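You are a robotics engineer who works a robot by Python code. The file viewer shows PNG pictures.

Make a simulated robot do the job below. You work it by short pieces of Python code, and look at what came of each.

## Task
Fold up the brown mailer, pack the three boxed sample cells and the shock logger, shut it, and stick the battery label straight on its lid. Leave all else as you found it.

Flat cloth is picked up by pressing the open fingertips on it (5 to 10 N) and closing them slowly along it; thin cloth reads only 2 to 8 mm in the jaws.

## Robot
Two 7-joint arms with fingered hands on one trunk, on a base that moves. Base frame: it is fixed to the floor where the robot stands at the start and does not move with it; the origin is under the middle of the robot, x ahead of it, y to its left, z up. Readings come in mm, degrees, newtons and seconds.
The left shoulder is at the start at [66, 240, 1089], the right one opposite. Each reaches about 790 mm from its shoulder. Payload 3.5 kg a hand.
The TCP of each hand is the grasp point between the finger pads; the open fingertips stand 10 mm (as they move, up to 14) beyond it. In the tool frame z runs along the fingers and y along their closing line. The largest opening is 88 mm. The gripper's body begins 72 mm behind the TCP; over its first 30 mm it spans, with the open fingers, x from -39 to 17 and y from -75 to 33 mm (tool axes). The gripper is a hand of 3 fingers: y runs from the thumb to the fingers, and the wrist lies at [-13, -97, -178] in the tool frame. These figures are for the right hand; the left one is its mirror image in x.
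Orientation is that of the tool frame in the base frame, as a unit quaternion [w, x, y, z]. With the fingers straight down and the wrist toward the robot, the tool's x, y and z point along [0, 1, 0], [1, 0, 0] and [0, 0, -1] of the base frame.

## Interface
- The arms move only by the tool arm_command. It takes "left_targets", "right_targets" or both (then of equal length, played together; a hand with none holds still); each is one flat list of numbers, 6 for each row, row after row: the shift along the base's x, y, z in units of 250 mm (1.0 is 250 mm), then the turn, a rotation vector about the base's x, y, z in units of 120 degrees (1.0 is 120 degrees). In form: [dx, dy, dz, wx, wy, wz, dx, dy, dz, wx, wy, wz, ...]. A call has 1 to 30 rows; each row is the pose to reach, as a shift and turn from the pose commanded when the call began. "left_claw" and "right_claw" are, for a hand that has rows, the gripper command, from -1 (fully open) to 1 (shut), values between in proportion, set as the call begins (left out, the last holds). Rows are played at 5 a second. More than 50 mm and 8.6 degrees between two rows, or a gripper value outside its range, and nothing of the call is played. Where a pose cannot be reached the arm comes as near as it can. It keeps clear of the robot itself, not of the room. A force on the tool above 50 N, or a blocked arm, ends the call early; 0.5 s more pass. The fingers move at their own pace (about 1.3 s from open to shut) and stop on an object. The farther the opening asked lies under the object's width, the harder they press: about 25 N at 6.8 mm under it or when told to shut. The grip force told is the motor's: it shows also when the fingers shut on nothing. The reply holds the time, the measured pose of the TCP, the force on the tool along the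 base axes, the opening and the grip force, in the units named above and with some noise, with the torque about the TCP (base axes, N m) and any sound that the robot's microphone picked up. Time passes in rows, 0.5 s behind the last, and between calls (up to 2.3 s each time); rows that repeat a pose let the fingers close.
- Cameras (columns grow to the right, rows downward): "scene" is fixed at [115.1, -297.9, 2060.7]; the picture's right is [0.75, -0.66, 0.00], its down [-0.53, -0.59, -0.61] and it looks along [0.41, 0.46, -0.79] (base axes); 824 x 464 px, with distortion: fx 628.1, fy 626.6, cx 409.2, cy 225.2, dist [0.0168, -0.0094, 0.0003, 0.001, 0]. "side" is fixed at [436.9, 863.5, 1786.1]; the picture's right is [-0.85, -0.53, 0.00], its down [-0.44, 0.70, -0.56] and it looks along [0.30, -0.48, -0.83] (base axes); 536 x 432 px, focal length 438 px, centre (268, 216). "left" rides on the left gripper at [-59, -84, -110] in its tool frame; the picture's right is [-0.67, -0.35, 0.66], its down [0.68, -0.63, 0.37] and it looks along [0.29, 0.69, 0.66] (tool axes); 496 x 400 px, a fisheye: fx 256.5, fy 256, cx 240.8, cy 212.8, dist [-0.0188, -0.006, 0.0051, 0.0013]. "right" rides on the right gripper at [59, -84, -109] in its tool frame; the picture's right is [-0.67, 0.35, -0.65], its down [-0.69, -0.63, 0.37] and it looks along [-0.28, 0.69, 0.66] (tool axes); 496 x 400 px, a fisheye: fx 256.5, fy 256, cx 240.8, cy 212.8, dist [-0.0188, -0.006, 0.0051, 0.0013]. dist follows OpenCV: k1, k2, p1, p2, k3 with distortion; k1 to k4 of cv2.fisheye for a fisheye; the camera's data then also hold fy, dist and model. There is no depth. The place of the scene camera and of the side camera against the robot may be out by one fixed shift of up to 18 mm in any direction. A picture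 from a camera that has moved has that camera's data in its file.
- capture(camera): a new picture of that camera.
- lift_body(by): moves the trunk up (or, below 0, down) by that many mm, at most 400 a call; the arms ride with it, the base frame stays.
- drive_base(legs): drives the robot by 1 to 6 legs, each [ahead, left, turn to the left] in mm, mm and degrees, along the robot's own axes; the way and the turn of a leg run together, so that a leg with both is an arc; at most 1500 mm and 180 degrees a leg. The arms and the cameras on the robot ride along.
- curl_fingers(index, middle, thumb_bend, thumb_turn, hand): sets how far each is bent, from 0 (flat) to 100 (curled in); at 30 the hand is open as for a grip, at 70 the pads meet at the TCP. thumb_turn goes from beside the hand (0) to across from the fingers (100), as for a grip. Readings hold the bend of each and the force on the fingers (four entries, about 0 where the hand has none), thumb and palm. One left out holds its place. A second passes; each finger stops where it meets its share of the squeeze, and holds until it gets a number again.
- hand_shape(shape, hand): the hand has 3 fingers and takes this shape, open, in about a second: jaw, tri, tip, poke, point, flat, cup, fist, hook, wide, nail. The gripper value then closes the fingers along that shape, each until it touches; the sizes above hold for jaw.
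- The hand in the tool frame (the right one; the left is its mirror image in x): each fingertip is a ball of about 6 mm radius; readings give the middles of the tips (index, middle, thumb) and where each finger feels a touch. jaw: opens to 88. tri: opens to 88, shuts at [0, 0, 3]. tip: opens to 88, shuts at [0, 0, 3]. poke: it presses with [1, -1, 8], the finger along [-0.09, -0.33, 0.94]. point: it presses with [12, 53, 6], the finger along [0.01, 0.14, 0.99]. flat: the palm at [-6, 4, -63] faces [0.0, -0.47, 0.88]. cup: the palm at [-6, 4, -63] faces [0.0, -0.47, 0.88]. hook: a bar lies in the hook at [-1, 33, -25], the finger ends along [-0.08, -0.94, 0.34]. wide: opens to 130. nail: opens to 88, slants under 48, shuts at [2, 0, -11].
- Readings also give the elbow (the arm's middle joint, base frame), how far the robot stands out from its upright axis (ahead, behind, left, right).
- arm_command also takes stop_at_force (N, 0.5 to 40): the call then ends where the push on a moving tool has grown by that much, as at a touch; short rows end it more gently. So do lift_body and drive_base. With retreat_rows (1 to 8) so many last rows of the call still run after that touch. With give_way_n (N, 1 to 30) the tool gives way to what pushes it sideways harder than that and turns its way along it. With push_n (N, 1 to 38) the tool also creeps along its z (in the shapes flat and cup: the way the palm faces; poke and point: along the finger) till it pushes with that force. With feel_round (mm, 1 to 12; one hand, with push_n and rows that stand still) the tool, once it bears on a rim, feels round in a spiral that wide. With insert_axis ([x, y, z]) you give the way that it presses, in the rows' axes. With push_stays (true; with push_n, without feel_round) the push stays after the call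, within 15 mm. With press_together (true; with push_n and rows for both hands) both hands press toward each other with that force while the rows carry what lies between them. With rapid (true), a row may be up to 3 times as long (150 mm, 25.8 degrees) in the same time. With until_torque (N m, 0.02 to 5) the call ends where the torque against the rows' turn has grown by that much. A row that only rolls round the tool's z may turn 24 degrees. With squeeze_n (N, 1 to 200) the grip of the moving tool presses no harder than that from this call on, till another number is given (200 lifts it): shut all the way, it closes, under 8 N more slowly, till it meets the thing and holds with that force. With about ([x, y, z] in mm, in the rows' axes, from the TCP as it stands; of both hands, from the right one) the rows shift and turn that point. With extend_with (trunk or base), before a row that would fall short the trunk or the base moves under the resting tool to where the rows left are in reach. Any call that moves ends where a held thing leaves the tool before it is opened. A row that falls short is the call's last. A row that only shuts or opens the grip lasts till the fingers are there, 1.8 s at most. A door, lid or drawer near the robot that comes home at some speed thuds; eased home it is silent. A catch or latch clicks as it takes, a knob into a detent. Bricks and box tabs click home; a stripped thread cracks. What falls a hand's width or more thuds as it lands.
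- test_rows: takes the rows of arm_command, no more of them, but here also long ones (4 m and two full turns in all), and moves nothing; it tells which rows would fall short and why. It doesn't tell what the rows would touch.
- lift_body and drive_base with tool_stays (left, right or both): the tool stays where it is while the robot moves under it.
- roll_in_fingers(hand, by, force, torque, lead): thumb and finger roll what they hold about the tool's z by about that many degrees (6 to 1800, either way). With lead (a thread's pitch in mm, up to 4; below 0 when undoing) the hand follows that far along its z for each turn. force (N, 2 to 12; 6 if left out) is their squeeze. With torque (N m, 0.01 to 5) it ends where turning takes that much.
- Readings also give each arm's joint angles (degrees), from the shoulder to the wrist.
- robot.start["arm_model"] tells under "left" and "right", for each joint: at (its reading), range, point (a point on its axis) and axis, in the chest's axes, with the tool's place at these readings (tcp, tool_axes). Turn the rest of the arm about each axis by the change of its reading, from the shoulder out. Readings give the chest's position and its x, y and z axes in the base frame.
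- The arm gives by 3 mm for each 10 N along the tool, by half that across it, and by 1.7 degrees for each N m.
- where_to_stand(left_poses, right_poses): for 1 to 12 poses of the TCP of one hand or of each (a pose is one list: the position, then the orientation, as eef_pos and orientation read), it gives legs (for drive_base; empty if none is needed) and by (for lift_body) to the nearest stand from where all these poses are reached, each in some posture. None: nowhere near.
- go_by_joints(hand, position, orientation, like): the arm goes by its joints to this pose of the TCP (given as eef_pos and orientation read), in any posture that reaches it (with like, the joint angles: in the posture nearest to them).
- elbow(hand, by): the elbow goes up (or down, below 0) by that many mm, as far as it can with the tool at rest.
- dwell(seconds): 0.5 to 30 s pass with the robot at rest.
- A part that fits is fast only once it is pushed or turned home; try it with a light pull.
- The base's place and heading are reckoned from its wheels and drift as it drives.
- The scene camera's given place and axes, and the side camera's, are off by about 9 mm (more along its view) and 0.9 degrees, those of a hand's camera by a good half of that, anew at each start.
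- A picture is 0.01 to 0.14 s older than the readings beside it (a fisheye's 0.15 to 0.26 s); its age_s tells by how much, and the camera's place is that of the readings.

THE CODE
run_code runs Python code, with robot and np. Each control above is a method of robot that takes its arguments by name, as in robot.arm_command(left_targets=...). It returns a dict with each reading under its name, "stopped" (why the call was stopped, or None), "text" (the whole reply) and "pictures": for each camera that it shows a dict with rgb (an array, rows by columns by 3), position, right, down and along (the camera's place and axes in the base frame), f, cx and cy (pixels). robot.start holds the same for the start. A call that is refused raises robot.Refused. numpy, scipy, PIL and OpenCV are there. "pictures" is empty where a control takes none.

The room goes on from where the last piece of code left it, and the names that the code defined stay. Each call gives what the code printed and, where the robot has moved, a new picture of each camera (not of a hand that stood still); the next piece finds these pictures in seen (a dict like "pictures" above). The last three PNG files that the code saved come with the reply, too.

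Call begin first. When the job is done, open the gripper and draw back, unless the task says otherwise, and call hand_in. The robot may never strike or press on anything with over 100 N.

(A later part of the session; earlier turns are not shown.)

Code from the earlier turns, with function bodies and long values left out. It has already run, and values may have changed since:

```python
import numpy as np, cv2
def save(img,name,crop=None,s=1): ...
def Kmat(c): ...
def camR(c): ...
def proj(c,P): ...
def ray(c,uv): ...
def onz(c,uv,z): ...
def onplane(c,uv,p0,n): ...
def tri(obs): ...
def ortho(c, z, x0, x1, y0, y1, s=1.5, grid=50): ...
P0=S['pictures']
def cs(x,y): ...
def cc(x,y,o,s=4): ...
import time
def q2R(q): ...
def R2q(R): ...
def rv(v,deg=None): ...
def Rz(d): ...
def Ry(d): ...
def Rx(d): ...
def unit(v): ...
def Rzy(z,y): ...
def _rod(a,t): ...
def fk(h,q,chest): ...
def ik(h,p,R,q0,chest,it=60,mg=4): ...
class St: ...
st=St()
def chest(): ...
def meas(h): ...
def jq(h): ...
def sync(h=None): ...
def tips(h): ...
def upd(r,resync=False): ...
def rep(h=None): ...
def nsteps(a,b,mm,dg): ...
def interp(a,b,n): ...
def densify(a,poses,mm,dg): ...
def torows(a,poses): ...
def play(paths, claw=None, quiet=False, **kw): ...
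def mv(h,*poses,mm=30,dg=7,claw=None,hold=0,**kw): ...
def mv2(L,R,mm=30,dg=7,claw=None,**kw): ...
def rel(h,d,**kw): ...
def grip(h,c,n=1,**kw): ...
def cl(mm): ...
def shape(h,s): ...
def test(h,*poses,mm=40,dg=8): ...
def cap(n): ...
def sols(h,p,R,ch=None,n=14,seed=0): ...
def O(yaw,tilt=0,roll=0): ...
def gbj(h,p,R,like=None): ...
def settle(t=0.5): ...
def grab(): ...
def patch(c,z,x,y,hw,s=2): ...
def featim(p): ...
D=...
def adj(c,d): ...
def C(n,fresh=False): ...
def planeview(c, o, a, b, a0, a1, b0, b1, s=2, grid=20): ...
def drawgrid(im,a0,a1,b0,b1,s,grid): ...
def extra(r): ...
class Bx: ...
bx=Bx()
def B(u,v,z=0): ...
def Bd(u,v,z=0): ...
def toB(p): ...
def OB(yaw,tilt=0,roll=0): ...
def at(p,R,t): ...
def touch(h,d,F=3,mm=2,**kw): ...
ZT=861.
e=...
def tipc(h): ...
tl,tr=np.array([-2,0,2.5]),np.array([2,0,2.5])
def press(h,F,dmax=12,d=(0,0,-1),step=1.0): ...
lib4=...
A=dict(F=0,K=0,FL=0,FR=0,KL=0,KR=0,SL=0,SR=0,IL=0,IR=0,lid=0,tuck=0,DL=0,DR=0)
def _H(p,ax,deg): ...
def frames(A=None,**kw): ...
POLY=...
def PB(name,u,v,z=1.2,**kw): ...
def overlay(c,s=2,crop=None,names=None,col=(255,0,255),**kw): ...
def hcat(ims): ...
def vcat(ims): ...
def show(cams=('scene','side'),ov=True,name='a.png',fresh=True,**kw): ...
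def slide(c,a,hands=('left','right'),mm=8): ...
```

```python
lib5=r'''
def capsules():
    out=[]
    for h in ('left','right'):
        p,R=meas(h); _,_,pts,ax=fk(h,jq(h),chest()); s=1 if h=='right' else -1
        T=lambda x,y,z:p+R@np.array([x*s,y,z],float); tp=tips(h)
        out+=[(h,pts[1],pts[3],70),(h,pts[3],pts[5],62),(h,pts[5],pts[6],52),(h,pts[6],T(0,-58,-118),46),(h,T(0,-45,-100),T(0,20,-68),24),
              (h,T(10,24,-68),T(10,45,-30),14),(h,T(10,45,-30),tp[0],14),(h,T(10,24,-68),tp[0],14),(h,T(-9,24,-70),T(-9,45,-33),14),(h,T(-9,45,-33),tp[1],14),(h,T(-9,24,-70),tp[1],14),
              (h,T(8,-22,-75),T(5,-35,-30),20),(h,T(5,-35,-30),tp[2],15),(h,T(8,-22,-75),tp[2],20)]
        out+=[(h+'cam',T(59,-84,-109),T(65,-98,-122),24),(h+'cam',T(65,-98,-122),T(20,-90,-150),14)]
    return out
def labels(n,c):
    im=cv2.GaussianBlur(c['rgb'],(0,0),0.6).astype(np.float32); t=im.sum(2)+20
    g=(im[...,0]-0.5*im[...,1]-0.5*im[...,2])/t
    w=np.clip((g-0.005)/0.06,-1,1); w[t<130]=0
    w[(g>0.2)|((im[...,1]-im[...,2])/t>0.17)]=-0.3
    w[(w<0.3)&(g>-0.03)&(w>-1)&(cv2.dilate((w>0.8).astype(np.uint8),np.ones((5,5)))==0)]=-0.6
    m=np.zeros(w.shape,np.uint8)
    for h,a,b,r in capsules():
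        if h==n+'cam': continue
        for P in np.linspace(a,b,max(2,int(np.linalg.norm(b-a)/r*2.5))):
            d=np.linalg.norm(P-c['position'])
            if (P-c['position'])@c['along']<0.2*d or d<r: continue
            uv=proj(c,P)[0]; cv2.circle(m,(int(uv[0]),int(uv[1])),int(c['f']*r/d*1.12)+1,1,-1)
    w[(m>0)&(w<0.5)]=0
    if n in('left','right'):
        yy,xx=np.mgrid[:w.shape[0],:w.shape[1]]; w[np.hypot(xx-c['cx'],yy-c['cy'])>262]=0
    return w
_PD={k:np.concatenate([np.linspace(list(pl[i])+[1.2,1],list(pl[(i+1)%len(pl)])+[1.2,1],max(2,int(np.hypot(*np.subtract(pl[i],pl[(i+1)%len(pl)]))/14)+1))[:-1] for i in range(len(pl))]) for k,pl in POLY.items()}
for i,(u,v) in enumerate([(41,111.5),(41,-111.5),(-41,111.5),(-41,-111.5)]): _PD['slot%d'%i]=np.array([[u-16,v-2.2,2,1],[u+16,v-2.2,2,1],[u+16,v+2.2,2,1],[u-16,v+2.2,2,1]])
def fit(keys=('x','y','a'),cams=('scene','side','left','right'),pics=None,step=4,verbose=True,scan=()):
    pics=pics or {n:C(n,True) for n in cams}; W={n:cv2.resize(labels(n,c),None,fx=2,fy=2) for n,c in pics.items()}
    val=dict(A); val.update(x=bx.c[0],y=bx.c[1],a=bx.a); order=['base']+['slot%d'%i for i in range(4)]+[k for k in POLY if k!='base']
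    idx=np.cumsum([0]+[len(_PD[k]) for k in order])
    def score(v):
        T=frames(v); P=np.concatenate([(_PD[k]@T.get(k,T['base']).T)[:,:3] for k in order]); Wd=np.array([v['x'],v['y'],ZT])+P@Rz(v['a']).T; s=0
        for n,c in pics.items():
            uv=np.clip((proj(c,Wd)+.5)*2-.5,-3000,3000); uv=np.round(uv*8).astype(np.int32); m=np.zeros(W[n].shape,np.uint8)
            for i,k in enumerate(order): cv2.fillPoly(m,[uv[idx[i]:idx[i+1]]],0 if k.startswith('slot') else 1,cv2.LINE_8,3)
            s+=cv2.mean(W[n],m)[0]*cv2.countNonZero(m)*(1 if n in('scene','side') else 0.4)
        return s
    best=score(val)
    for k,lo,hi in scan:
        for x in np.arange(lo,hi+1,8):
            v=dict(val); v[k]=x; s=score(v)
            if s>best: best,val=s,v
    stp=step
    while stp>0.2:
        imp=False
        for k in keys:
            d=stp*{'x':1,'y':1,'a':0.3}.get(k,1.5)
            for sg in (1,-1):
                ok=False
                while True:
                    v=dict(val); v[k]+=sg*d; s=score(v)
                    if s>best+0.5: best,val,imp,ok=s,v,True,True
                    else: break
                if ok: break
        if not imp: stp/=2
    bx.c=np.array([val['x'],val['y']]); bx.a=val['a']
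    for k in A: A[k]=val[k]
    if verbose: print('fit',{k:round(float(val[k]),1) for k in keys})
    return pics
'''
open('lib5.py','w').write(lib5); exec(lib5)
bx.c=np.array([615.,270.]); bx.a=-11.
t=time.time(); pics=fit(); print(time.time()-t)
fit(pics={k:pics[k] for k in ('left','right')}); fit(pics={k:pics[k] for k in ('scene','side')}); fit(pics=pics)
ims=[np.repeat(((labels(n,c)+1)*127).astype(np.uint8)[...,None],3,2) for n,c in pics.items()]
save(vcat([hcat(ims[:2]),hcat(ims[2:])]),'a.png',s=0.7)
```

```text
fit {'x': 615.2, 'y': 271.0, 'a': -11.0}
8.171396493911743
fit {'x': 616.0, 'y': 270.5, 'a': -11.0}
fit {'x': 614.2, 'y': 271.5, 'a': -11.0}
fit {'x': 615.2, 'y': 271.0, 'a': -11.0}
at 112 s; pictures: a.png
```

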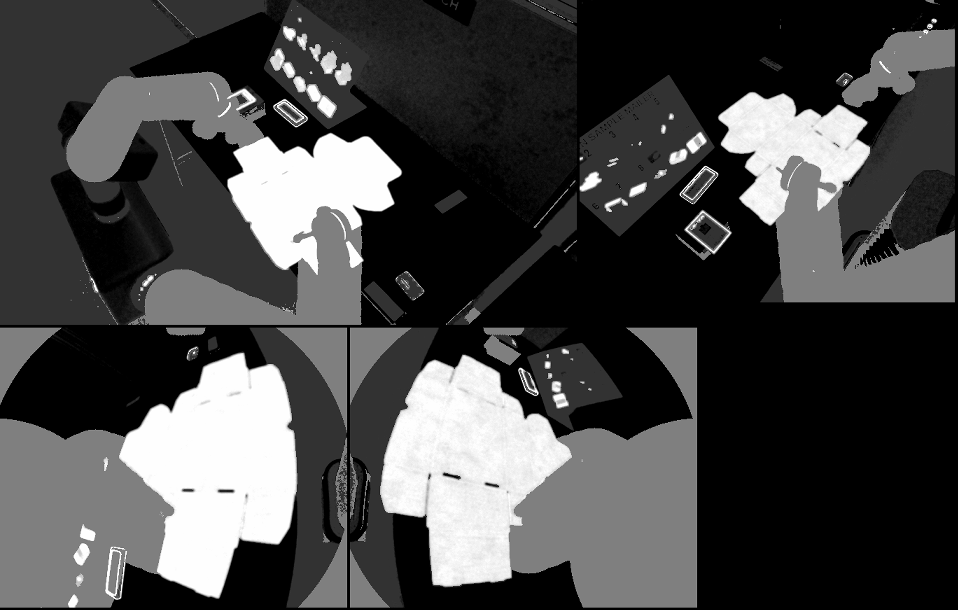

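```python
for h in ['left','right']: shape(h,'flat'); print(st.r[h+'_fingertips'])
tl,tr=np.array(st.r['left_fingertips'][1]),np.array(st.r['right_fingertips'][1])
RL,RR=OB(-45,-15),OB(45,-15)
for R,h in ((RL,'left'),(RR,'right')): print(np.round(np.array(st.r[h+'_fingertips'])@R.T))
mv2([at(B(20,80,60),RL,tl),at(B(20,80,14),RL,tl)],[at(B(20,-80,60),RR,tr),at(B(20,-80,14),RR,tr)])
for h in ['left','right']:
    print(press(h,5),np.round(toB(tips(h)),1).tolist()); rep(h)
c0=bx.c.copy(); slide(c0+[-18,-1],-9); rep(); fit()
```

```text
[[-8.9, 77.4, -17.1], [8.4, 81.7, -10.7], [-37.1, 44.4, -37.1]]
[[7.8, 76.6, -15.2], [-9.5, 83.2, -10.9], [37.0, 45.0, -38.8]]
[[ 37. -71.  -4.]
 [ 58. -69.  -7.]
 [  3. -65.  27.]]
[[ 60.  50.  -5.]
 [ 74.  39. -11.]
 [ 24.  61.  26.]]
10.0 [[-2.1, 74.9, 9.6], [19.3, 77.5, 6.2], [-36.7, 73.4, 38.9]]
left p [590.4, 415.5, 873.0] err [-2.   1.2  0.9] 0.8 F [-1.3, 1.7, 5.7] open 0.0 g 0.0 ff [0.1, 5.0, 0.1, 0.1, 0.1, 0.0] q [44, 46, -46, 103, 83, -86, 29] el [407, 699, 1060]
12.0 [[3.5, -68.6, 8.7], [25.2, -73.2, 6.5], [-29.9, -67.3, 38.8]]
right p [545.1, 150.9, 873.2] err [-0.2  0.9 -0.8] 0.4 F [-0.9, -0.5, 3.3] open 0.0 g 0.0 ff [0.0, 2.6, 0.0, 0.1, 0.0, 0.1] q [57, 48, -65, 106, 78, -78, 51] el [348, -118, 1102]
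left p [567.6, 412.6, 874.4] err [-1.8  0.1  2.3] 0.8 F [1.7, 0.1, 4.7] open 80.8 g 0.2 ff [0.0, 5.1, 0.0, 0.0, 0.0, 0.0] q [41, 47, -46, 109, 81, -88, 36] el [400, 702, 1054]
right p [532.8, 147.3, 872.9] err [ 1.2  0.7 -1.1] 0.4 F [1.5, 0.4, 2.9] open 0.0 g 0.0 ff [0.0, 3.2, 0.0, 0.0, 0.0, 0.0] q [56, 50, -65, 109, 78, -78, 51] el [342, -128, 1105]
fit {'x': 611.8, 'y': 270.2, 'a': -10.6}
at 125 s; pictures: scene, right, left, side
```

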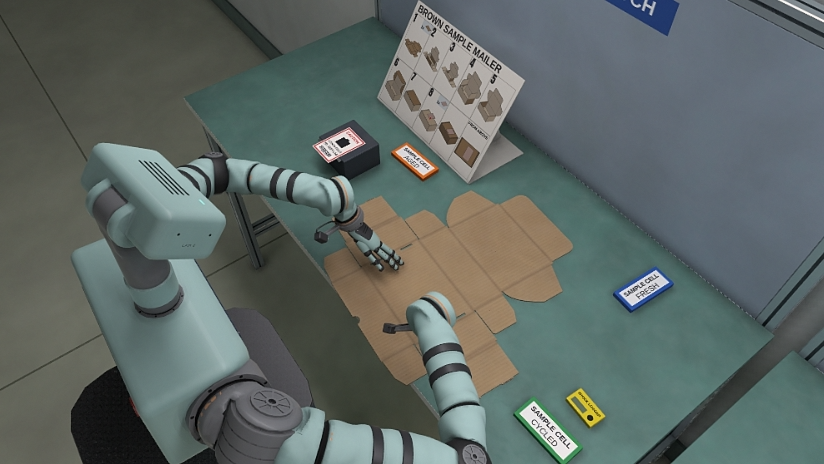

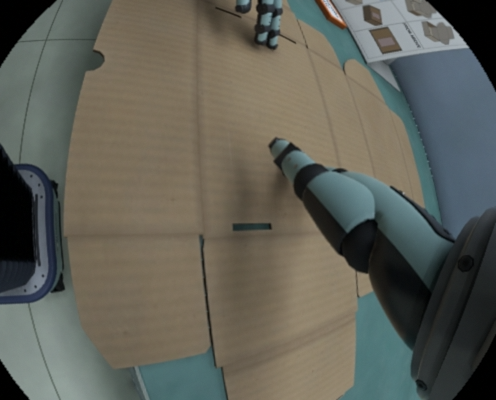

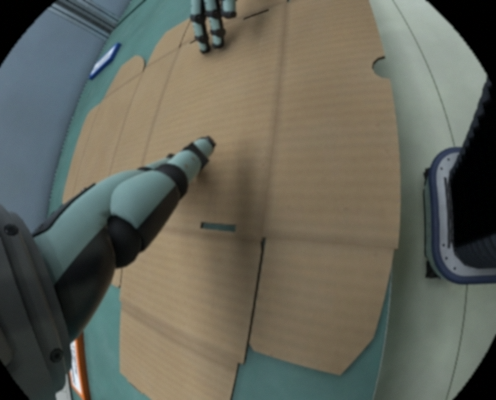

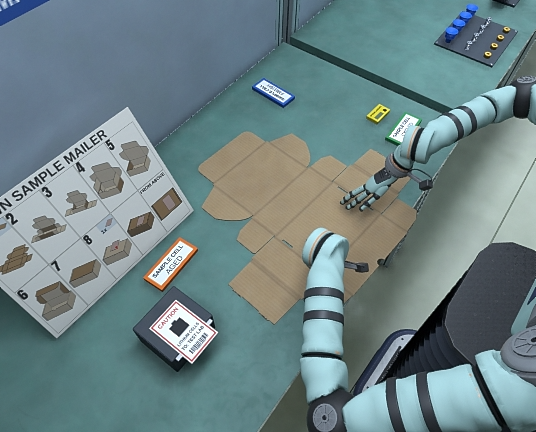

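```python
mv2([(st.cmd['left'][0]+[0,0,50],None)],[(st.cmd['right'][0]+[0,0,60],None)])
shape('left','jaw'); shape('right','nail'); grip('right',cl(45),3); sync()
print(st.r['right_fingertips'])
mv2([(B(35,45,50),OB(-85))],[(B(-120,-120,90),OB(10,20))])
mv('left',(B(35,45,17),None)); press('left',8); print(np.round(toB(tips('left')),1).tolist()); rep()
fit()
th=np.array(st.r['right_fingertips'][2])
print(toB(e))
mv('right',at(B(-175,-95,25),OB(5,20),th),at(B(-175,-95,-11),OB(5,20),th)); print(np.round(toB(tips('right')),1).tolist()); rep('right')
```

```text
[[0.8, 28.7, -9.4], [-7.6, -3.2, -38.8], [-0.4, -28.7, -11.2]]
[[34.3, -2.4, 9.4], [47.6, -1.1, 8.2], [30.2, 97.2, 7.2]]
left p [654.3, 310.7, 871.3] err [-0.2  2.7  1.3] 1.0 F [-3.4, 1.2, 7.9] open 86.1 g 0.1 ff [0.0, 7.4, 0.0, 0.1, 0.3, 0.0] q [54, 26, -39, 67, 104, -84, -33] el [450, 586, 1051]
right p [469.2, 174.8, 954.0] err [-2.4  0.3  3. ] 0.2 F [-0.1, -0.8, 0.5] open 45.4 g 0.1 ff [0.0, 0.1, 0.0, 0.0, 0.0, 0.1] q [39, 43, -64, 144, 35, -122, 117] el [285, -114, 1022]
fit {'x': 611.2, 'y': 270.2, 'a': -10.6}
[[-187.28933665  453.44904389    0.        ]
 [-158.79052935  152.82858784    0.        ]
 [ -91.36377018 -548.10288957    0.        ]]
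[[-122.7, -88.1, 8.9], [-161.8, -100.0, 25.7], [-177.0, -94.2, -8.9]]
right p [450.6, 207.8, 851.3] err [-1.8  1.2  2. ] 0.2 F [0.0, -0.2, -1.5] open 45.4 g 0.0 ff [0.0, 0.0, 0.1, 0.1, 0.1, 0.0] q [33, 34, -79, 128, 16, -118, 126] el [266, -74, 981]
at 139 s; pictures: scene, right, left, side
```

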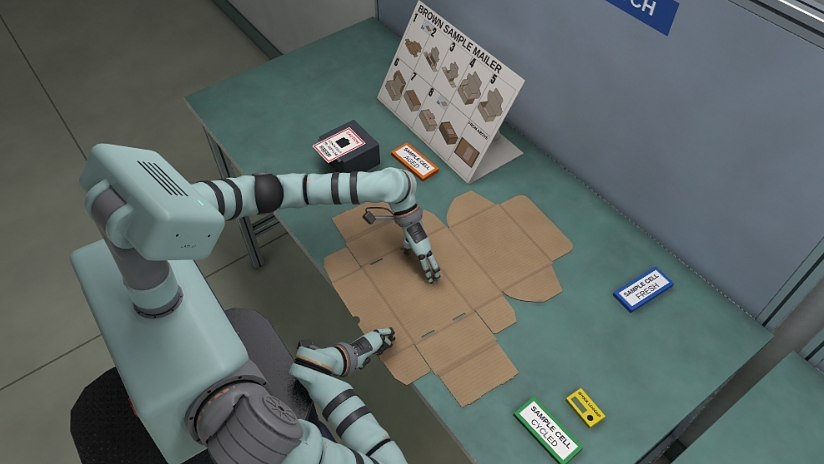

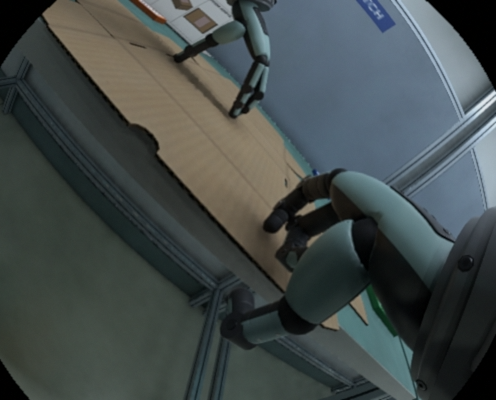

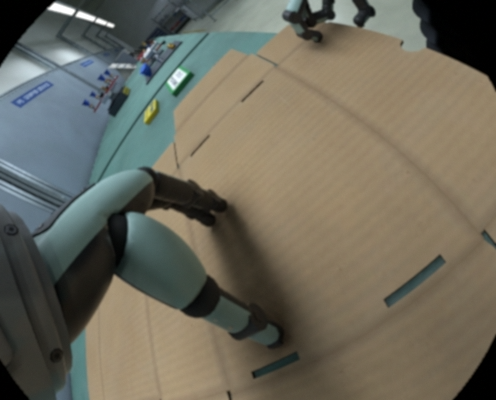

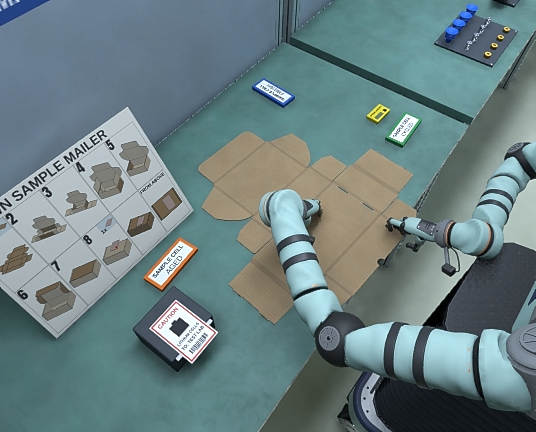

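```python
def balance(h,Ff=5,Ft=5,n=6):
    for i in range(n):
        f=st.r[h+'_finger forces']; ff=f[0]+f[1]; ft=f[4]
        if abs(ff-Ff)<1.8 and abs(ft-Ft)<1.8: break
        g=lambda x,F:np.clip((F-x)*0.35,-1.5,1.5)+(0.4 if x<0.4 else 0)
        df,dt=g(ff,Ff),g(ft,Ft); p,R=st.cmd[h]; tp=np.array(st.r[h+'_fingertips']); span=tp[0][1]-tp[2][1]
        yh=unit(R[:,1]*[1,1,0]); ax=np.cross([0,0,1],yh)
        mv(h,(p-[0,0,(df+dt)/2],rv(ax*(df-dt)/span)@R),quiet=True)
    print(h,'hold',st.r[h+'_finger forces'],st.r[h+'_contact_force'])
balance('left')
def Fp(t,v,r=73,n=7.2):
    t=np.radians(t); return B(-76-r*np.cos(t)-n*np.sin(t),v,1.2+r*np.sin(t)-n*np.cos(t))
def log(h,t): print(round(t),np.round(toB(tips(h)),1).tolist(),st.r[h+'_finger forces'],st.r[h+'_contact_force'],st.r['left' if h=='right' else 'right'+'' if False else ('left' if h=='right' else 'right')+'_finger forces'] if False else st.r[('left' if h=='right' else 'right')+'_finger forces'])
def log(h,t): print(round(t),np.round(toB(tips(h)),1).tolist(),st.r[h+'_finger forces'],st.r[h+'_contact_force'],st.r[('left' if h=='right' else 'right')+'_finger forces'])
mv('right',at(B(-148,-95,-11),OB(5,20),th),mm=8,stop_at_force=4); log('right',0)
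for t in [3,10,20,35,50]:
    mv('right',at(Fp(t,-95),OB(5,20),th),mm=6); log('right',t)
```

```text
left hold [0.0, 3.7, 0.1, 0.0, 3.6, 0.0] [-0.9, -0.3, 7.0]
0 [[-94.0, -87.9, 9.1], [-133.1, -99.7, 25.9], [-148.2, -93.9, -8.7]] [0.0, 0.0, 0.0, 0.0, 0.0, 0.0] [-0.3, -0.7, -0.4] [0.0, 2.9, 0.0, 0.0, 3.7, 0.1]
3 [[-96.5, -87.6, 17.5], [-135.7, -99.3, 34.3], [-150.7, -93.5, -0.4]] [0.1, 0.0, 0.0, 0.0, 1.4, 0.0] [1.4, 0.0, -0.9] [0.0, 2.9, 0.0, 0.0, 3.9, 0.0]
10 [[-97.5, -88.1, 26.0], [-136.6, -100.0, 42.8], [-151.7, -94.2, 8.1]] [0.1, 0.0, 0.0, 0.1, 1.9, 0.0] [-0.3, 0.4, -2.2] [0.1, 4.2, 0.1, 0.0, 4.3, 0.1]
20 [[-94.0, -89.3, 37.1], [-133.2, -101.1, 53.8], [-148.2, -95.2, 19.1]] [0.0, 0.0, 0.0, 0.1, 2.5, 0.0] [-0.1, 0.6, -3.1] [0.0, 5.0, 0.1, 0.0, 6.9, 0.1]
35 [[-88.3, -89.3, 56.7], [-127.4, -101.2, 73.4], [-142.5, -95.4, 38.7]] [0.0, 0.0, 0.1, 0.1, 3.9, 0.1] [-0.8, -0.2, -4.3] [0.0, 3.7, 0.1, 0.1, 11.6, 0.0]
50 [[-77.5, -87.6, 71.6], [-116.6, -99.5, 88.3], [-131.7, -93.7, 53.6]] [0.1, 0.1, 0.0, 0.0, 4.4, 0.0] [-3.9, -1.4, -3.6] [0.0, 3.9, 0.0, 0.1, 11.8, 0.1]
at 147 s; pictures: scene, right, left, side
```

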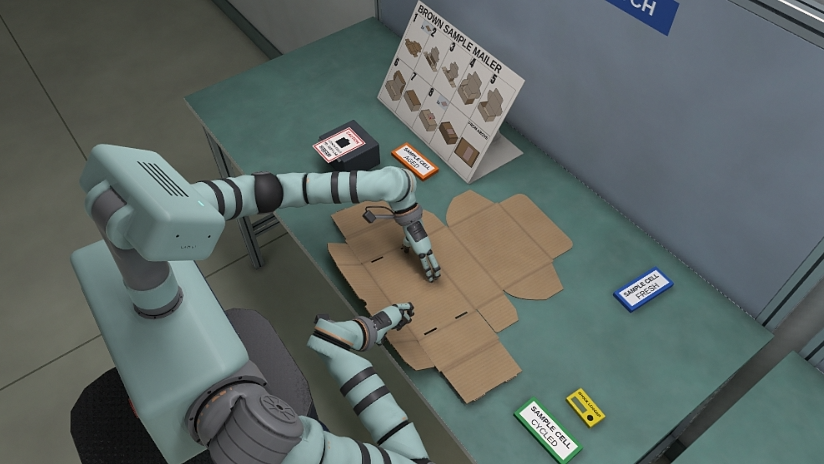

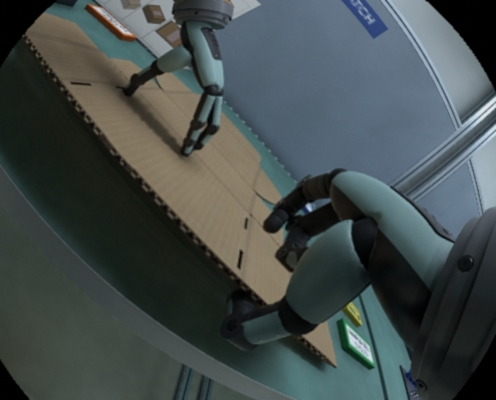

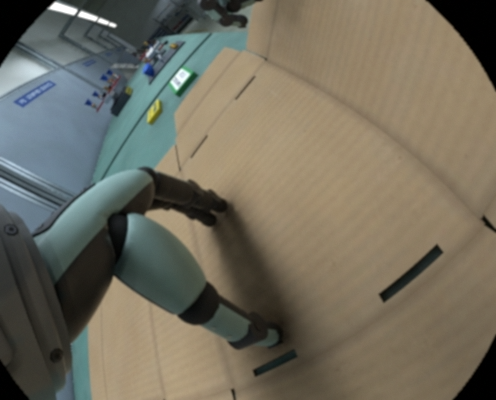

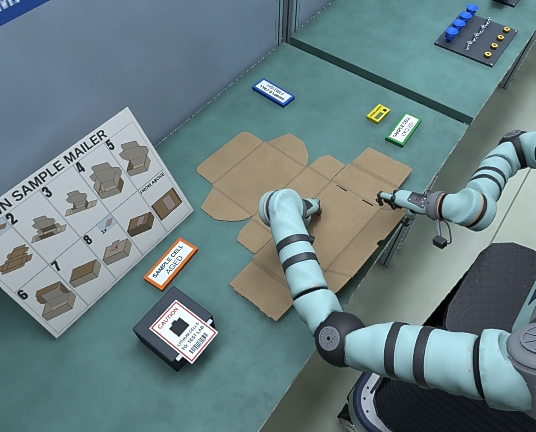

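```python
for t in [42,35,28,20,12]:
    mv('right',at(Fp(t,-95),OB(5,20),th),mm=6); log('right',t)
    if st.r['right_finger forces'][4]<0.2: break
A['F']=20; fit(('x','y','a','F')); show(('left','right'))
```

```text
42 [[-81.9, -88.5, 64.5], [-121.1, -100.3, 81.2], [-135.2, -93.5, 46.1]] [0.0, 0.1, 0.0, 0.0, 2.7, 0.0] [-0.8, -1.9, -1.8] [0.0, 4.4, 0.0, 0.1, 7.5, 0.0]
35 [[-86.5, -87.3, 56.4], [-125.6, -99.1, 73.2], [-141.1, -93.9, 39.3]] [0.0, 0.0, 0.0, 0.0, 1.9, 0.0] [-0.2, -0.7, -0.9] [0.1, 3.7, 0.0, 0.1, 6.3, 0.1]
28 [[-90.8, -88.0, 48.7], [-130.0, -99.7, 65.5], [-146.1, -93.4, 29.9]] [0.0, 0.1, 0.1, 0.0, 1.4, 0.0] [0.4, -0.1, -1.0] [0.0, 3.4, 0.0, 0.0, 4.7, 0.0]
20 [[-94.4, -86.9, 40.1], [-133.6, -98.6, 56.9], [-148.5, -91.9, 21.4]] [0.0, 0.0, 0.0, 0.0, 0.5, 0.1] [-0.1, 0.3, -0.7] [0.0, 3.2, 0.1, 0.0, 4.9, 0.1]
12 [[-95.0, -87.1, 29.2], [-134.2, -98.9, 46.0], [-149.7, -93.1, 10.7]] [0.0, 0.0, 0.0, 0.0, 0.0, 0.0] [0.4, -0.2, 0.7] [0.1, 3.3, 0.0, 0.0, 4.6, 0.0]
fit {'x': 613.8, 'y': 267.5, 'a': -9.4, 'F': 16.2}
at 156 s; pictures: scene, right, left, side, a.png
```

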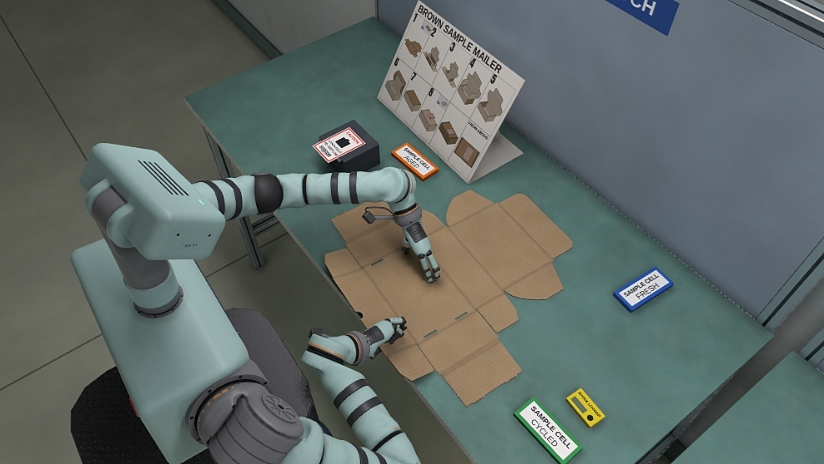

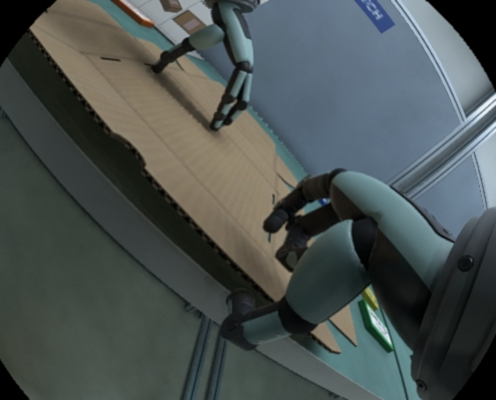

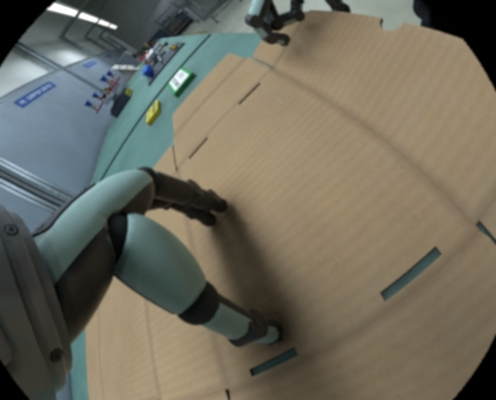

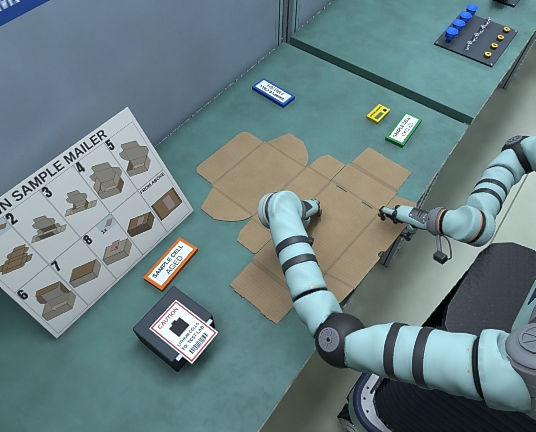

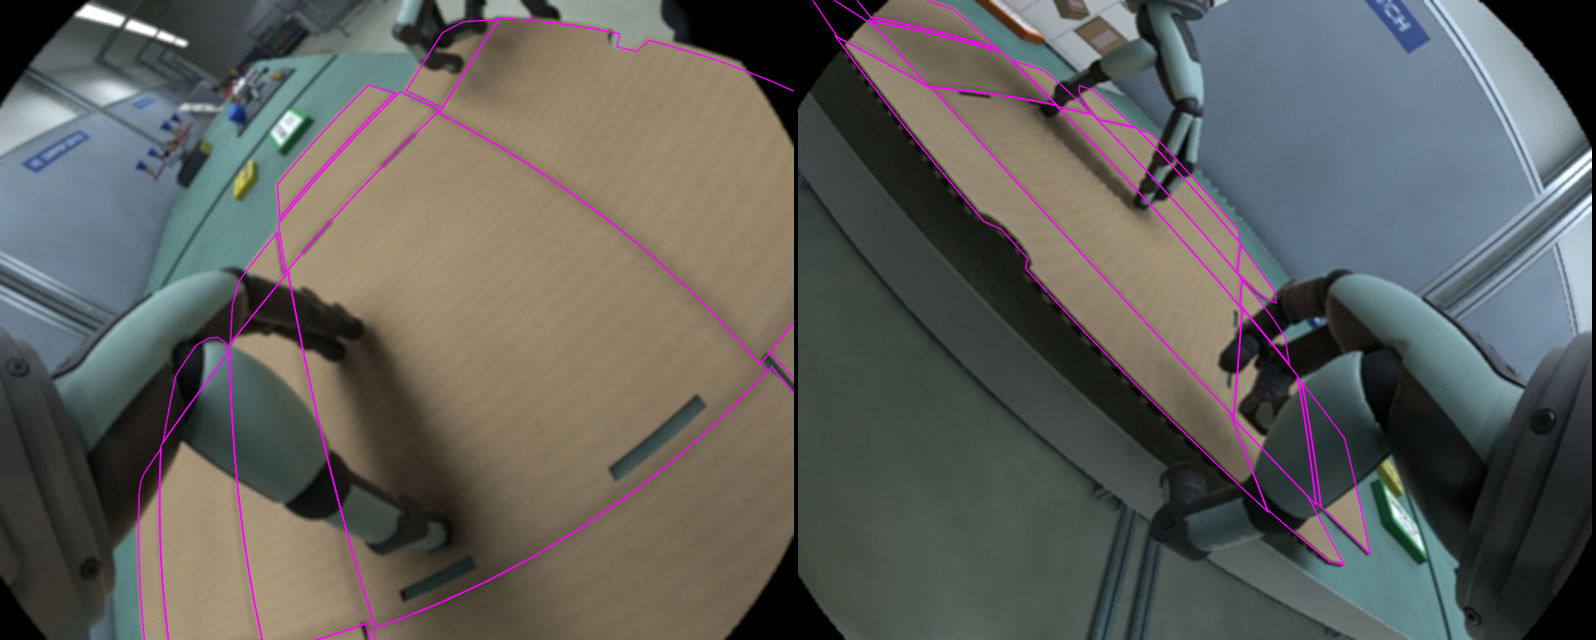

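```python
mv('right',at(B(-185,-95,10),OB(5,20),th),(B(-200,-90,70),OB(15,0)),mm=15)
shape('right','flat')
def hold(h,u,v,yaw,F=6,z0=40,tilt=0.8):
    mv(h,(B(u,v,z0),OB(yaw,tilt))); mv(h,(B(u,v,14),None),mm=12); press(h,F); balance(h,F,F)
rel('left',[0,0,25]); hold('left',12,30,-88,7.5)
tm=np.array(st.r['right_fingertips'][1]); Rf=OB(12,0)
print(tm)
mv('right',at(B(-185,-25,50),Rf,tm),at(B(-175,-25,11),Rf,tm),mm=20)
mv('right',at(B(-152,-25,11),Rf,tm),mm=8); log('right',16)
for t in [40,60,80,95]:
    mv('right',at(Fp(t-10,-25,67),Rf,tm),at(Fp(t,-25,67),Rf,tm),mm=6); log('right',t)
A['F']=90; fit(('x','y','a','F')); show(('scene','side'))
```

```text
left hold [0.0, 6.0, 0.0, 0.0, 7.4, 0.0] [-0.9, 3.4, 13.5]
[ -9.3  89.2 -15.8]
  >> ["right hand out of reach, approached as far as the arm can: row 4 (row 4: the arm would meet the robot's body; short by 20.0 mm and 1.0 degrees)"]
  FELL SHORT right [ 12.7 -23.4  54.8]
16 [[-161.9, -9.1, 18.0], [-150.5, -26.4, 15.7], [-201.4, 7.5, 37.1]] [0.0, 1.6, 0.0, 0.0, 0.1, 0.0] [-0.7, -0.7, 1.8] [0.1, 1.6, 0.0, 0.1, 11.4, 0.0]
40 [[-141.3, -6.1, 45.9], [-130.9, -23.5, 41.5], [-180.7, 10.5, 65.1]] [0.0, 0.0, 0.0, 0.0, 0.0, 0.0] [-0.3, -1.6, 0.0] [0.1, 5.5, 0.0, 0.1, 8.1, 0.0]
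60 [[-124.6, -8.0, 61.4], [-114.3, -25.4, 57.0], [-164.1, 8.5, 80.6]] [0.0, 0.1, 0.0, 0.0, 0.1, 0.0] [-0.1, -0.1, 0.1] [0.1, 4.6, 0.1, 0.1, 8.5, 0.0]
80 [[-103.4, -8.6, 73.2], [-93.0, -26.0, 68.8], [-142.8, 8.0, 92.4]] [0.0, 0.0, 0.0, 0.0, 0.1, 0.0] [-0.6, -0.6, 0.2] [0.0, 5.0, 0.0, 0.1, 8.1, 0.1]
95 [[-85.0, -8.8, 75.6], [-74.6, -26.2, 71.2], [-124.4, 7.8, 94.8]] [0.1, 0.1, 0.0, 0.0, 0.0, 0.0] [0.1, 0.0, 0.7] [0.1, 5.0, 0.1, 0.0, 7.9, 0.0]
fit {'x': 598.2, 'y': 270.5, 'a': -8.9, 'F': 89.2}
at 182 s; pictures: scene, right, left, side, a.png
```

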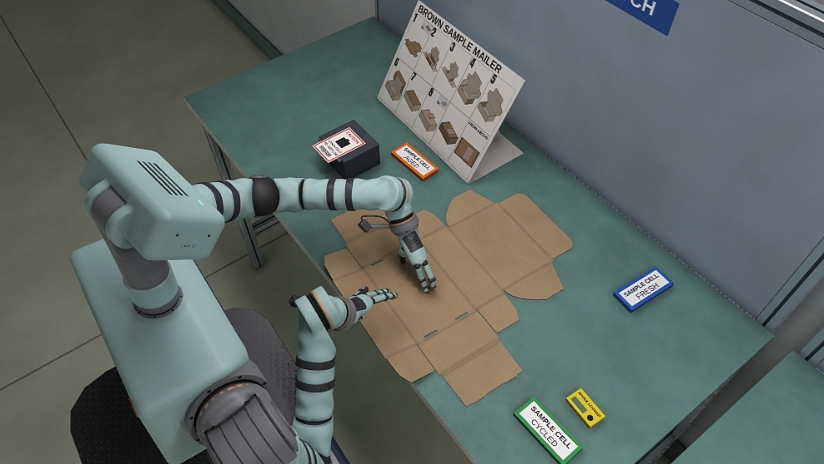

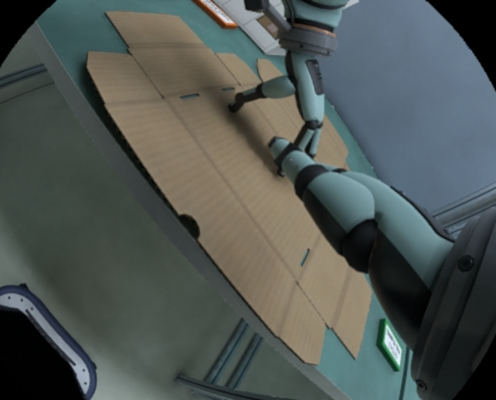

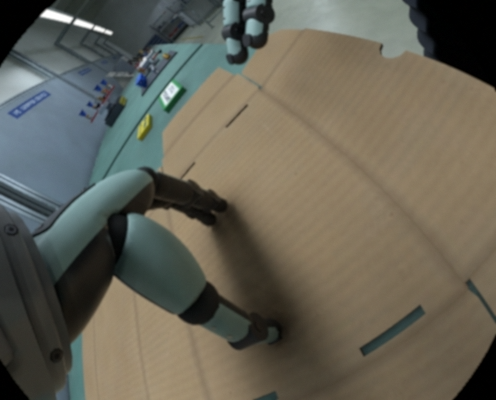

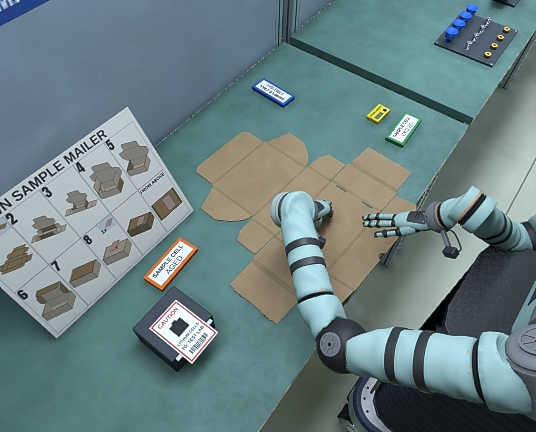

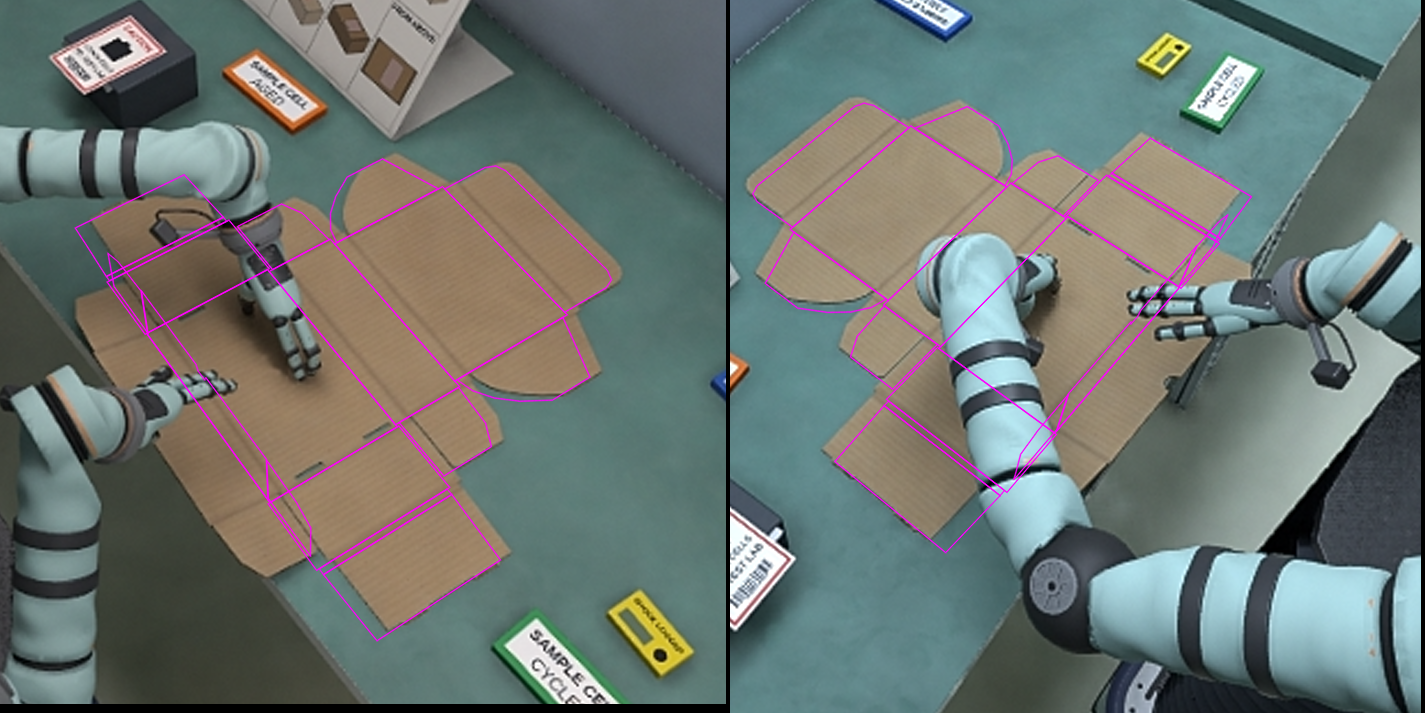

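```python
class Abort(Exception): pass
_play=play
def play(paths,claw=None,quiet=False,**kw):
    goal={h:v[-1][0] for h,v in paths.items()}
    r=_play(paths,claw,quiet,**kw)
    soft=any(k in kw for k in ('stop_at_force','push_n','give_way_n','until_torque'))
    if (r['stopped'] and not soft) or 'out of reach' in r['text'] or (not soft and any(np.linalg.norm(meas(h)[0]-g)>12 for h,g in goal.items())):
        print(extra(r)); rep(); raise Abort(str(r['stopped']))
    return r
A['F']=12; bx.c=np.array([613.8,267.5]); bx.a=-9.4; fit(('x','y','a','F'))
Rf=OB(45,10); tm=np.array(st.r['right_fingertips'][1]); print(np.round(np.array(st.r['right_fingertips'])@Rf.T@Rz(bx.a)))
print(test('right',at(B(-180,-35,70),Rf,tm),at(B(-175,-35,9),Rf,tm),at(B(-150,-35,9),Rf,tm),at(Fp(50,-35,67),Rf,tm),at(Fp(125,-35,67),Rf,tm)))
```

```text
fit {'x': 613.8, 'y': 268.2, 'a': -9.5, 'F': 10.5}
[[48. 62. 35.]
 [67. 53. 32.]
 [ 4. 52. 48.]]
right hand would fall short: row 4, 5 (row 4: joint 4 at its end (1 is at the shoulder); short by 17.0 mm and 6.0 degrees; another posture of the arm reaches the last pose; with extend_with the robot looks for a place from which the rows are in reach)
right fingertips at the last pose, as now bent (base frame): [[549.0, 252.0, 925.0], [566.0, 241.0, 922.0], [504.0, 249.0, 938.0]]
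at 186 s; pictures: scene, side
```

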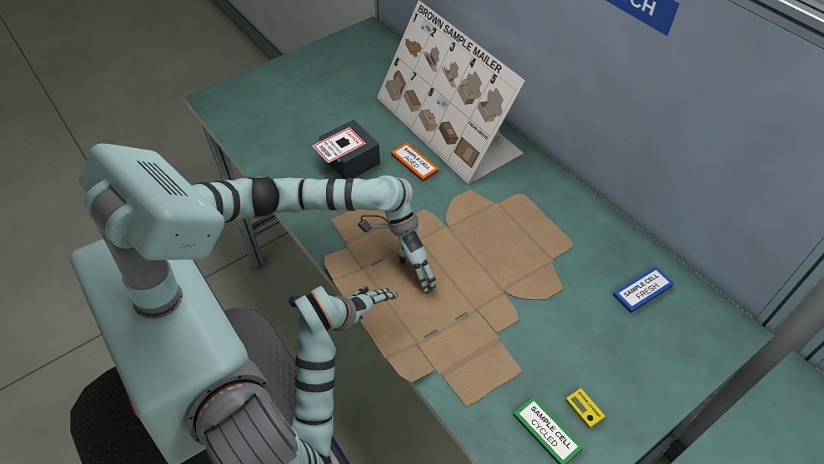

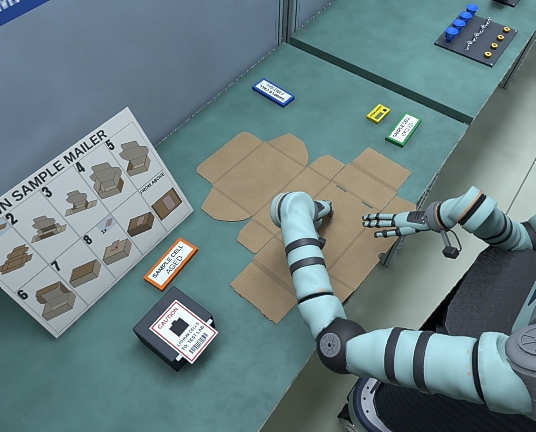

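```python
mv('right',(B(-130,-70,90),OB(25,10))); shape('right','nail'); grip('right',cl(45),3); th=np.array(st.r['right_fingertips'][2])
Rn=OB(10,20)
mv('right',at(B(-178,-45,50),Rn,th),at(B(-178,-45,3),Rn,th),mm=20)
mv('right',at(B(-152,-45,4),Rn,th),mm=8,stop_at_force=4); log('right',10)
for t,tl_ in [(25,20),(45,20),(65,15),(85,8)]:
    mv('right',at(Fp(t-10,-45),OB(10,tl_),th),at(Fp(t,-45),OB(10,tl_),th),mm=6); log('right',t)
A['F']=85; fit(('x','y','a','F'))
```

```text
10 [[-99.5, -36.1, 25.2], [-136.2, -49.5, 40.4], [-151.5, -46.0, 5.1]] [0.0, 0.1, 0.0, 0.1, 0.0, 0.0] [1.1, 0.4, -0.2] [0.1, 6.2, 0.1, 0.0, 7.4, 0.1]
25 [[-92.3, -36.5, 46.8], [-129.0, -49.7, 61.9], [-144.2, -46.4, 26.6]] [0.1, 0.0, 0.0, 0.0, 2.2, 0.0] [0.5, -0.7, -2.2] [0.1, 4.6, 0.0, 0.1, 8.6, 0.1]
45 [[-79.3, -36.5, 67.3], [-116.0, -49.9, 82.4], [-131.2, -46.5, 47.0]] [0.0, 0.1, 0.0, 0.0, 4.0, 0.0] [-2.1, 0.0, -4.4] [0.1, 3.6, 0.0, 0.0, 10.7, 0.1]
65 [[-58.2, -37.0, 80.6], [-93.4, -50.1, 99.2], [-112.5, -47.5, 66.1]] [0.1, 0.1, 0.0, 0.1, 3.4, 0.1] [-1.9, -0.3, -2.2] [0.1, 3.8, 0.0, 0.0, 10.1, 0.1]
85 [[-35.0, -35.8, 83.9], [-67.7, -48.5, 106.7], [-90.3, -44.5, 75.5]] [0.1, 0.0, 0.0, 0.0, 2.7, 0.1] [-2.5, -0.2, -1.6] [0.0, 3.2, 0.1, 0.0, 10.5, 0.1]
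fit {'x': 616.3, 'y': 267.5, 'a': -8.7, 'F': 82.0}
at 203 s; pictures: scene, right, side
```

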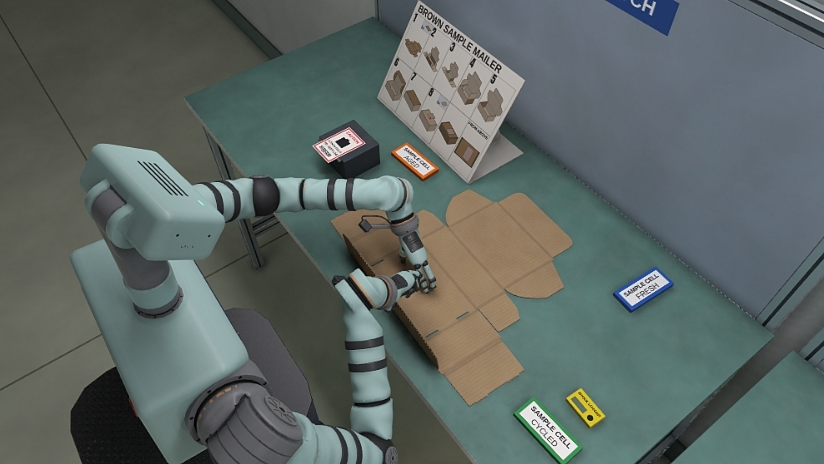

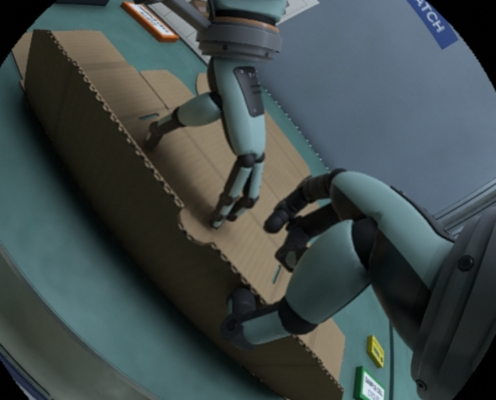

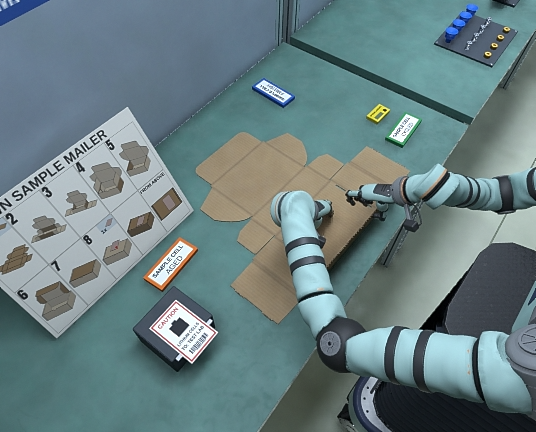

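```python
for t in [70,60,52,44,36]:
    mv('right',at(Fp(t,-45),OB(10,15),th),mm=6); log('right',t)
    if st.r['right_finger forces'][4]<0.2: break
p=Fp(t,-45)+Bd(-22,0,-3)
mv('right',at(p,OB(10,15),th),at(p+Bd(0,-20,70),OB(20,5),th),mm=15)
A['F']=50; fit(('x','y','a','F'))
shape('right','point'); tp=np.array(st.r['right_fingertips'][0]); print(st.r['right_fingertips'])
Rp=OB(35,15); t0=A['F']
print(test('right',at(Fp(t0,5,60,35),Rp,tp),at(Fp(t0,5,60),Rp,tp),at(Fp(90,5,60),Rp,tp),at(Fp(125,5,60),Rp,tp)))
```

```text
70 [[-53.7, -36.8, 83.8], [-88.8, -49.9, 102.5], [-107.4, -46.5, 68.9]] [0.0, 0.0, 0.0, 0.0, 1.7, 0.0] [-2.2, 0.7, 0.5] [0.1, 3.3, 0.0, 0.0, 8.9, 0.1]
60 [[-64.3, -35.7, 77.4], [-99.3, -48.9, 96.1], [-118.0, -45.5, 62.5]] [0.0, 0.0, 0.1, 0.0, 0.3, 0.0] [-0.9, -0.3, 0.6] [0.1, 3.6, 0.0, 0.0, 9.2, 0.0]
52 [[-71.7, -34.8, 69.9], [-106.8, -47.9, 88.6], [-125.8, -43.5, 55.4]] [0.0, 0.0, 0.0, 0.0, 0.0, 0.0] [0.2, -0.2, 0.3] [0.0, 4.5, 0.0, 0.0, 8.6, 0.0]
fit {'x': 615.8, 'y': 266.2, 'a': -8.6, 'F': 55.6}
[[12.5, 54.6, -1.1], [-7.6, -6.0, -44.6], [15.5, 28.5, -23.1]]
every row is in reach
right fingertips at the last pose, as now bent (base frame): [[570.0, 277.0, 915.0], [517.0, 228.0, 945.0], [541.0, 266.0, 931.0]]
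at 215 s; pictures: scene, right, side
```

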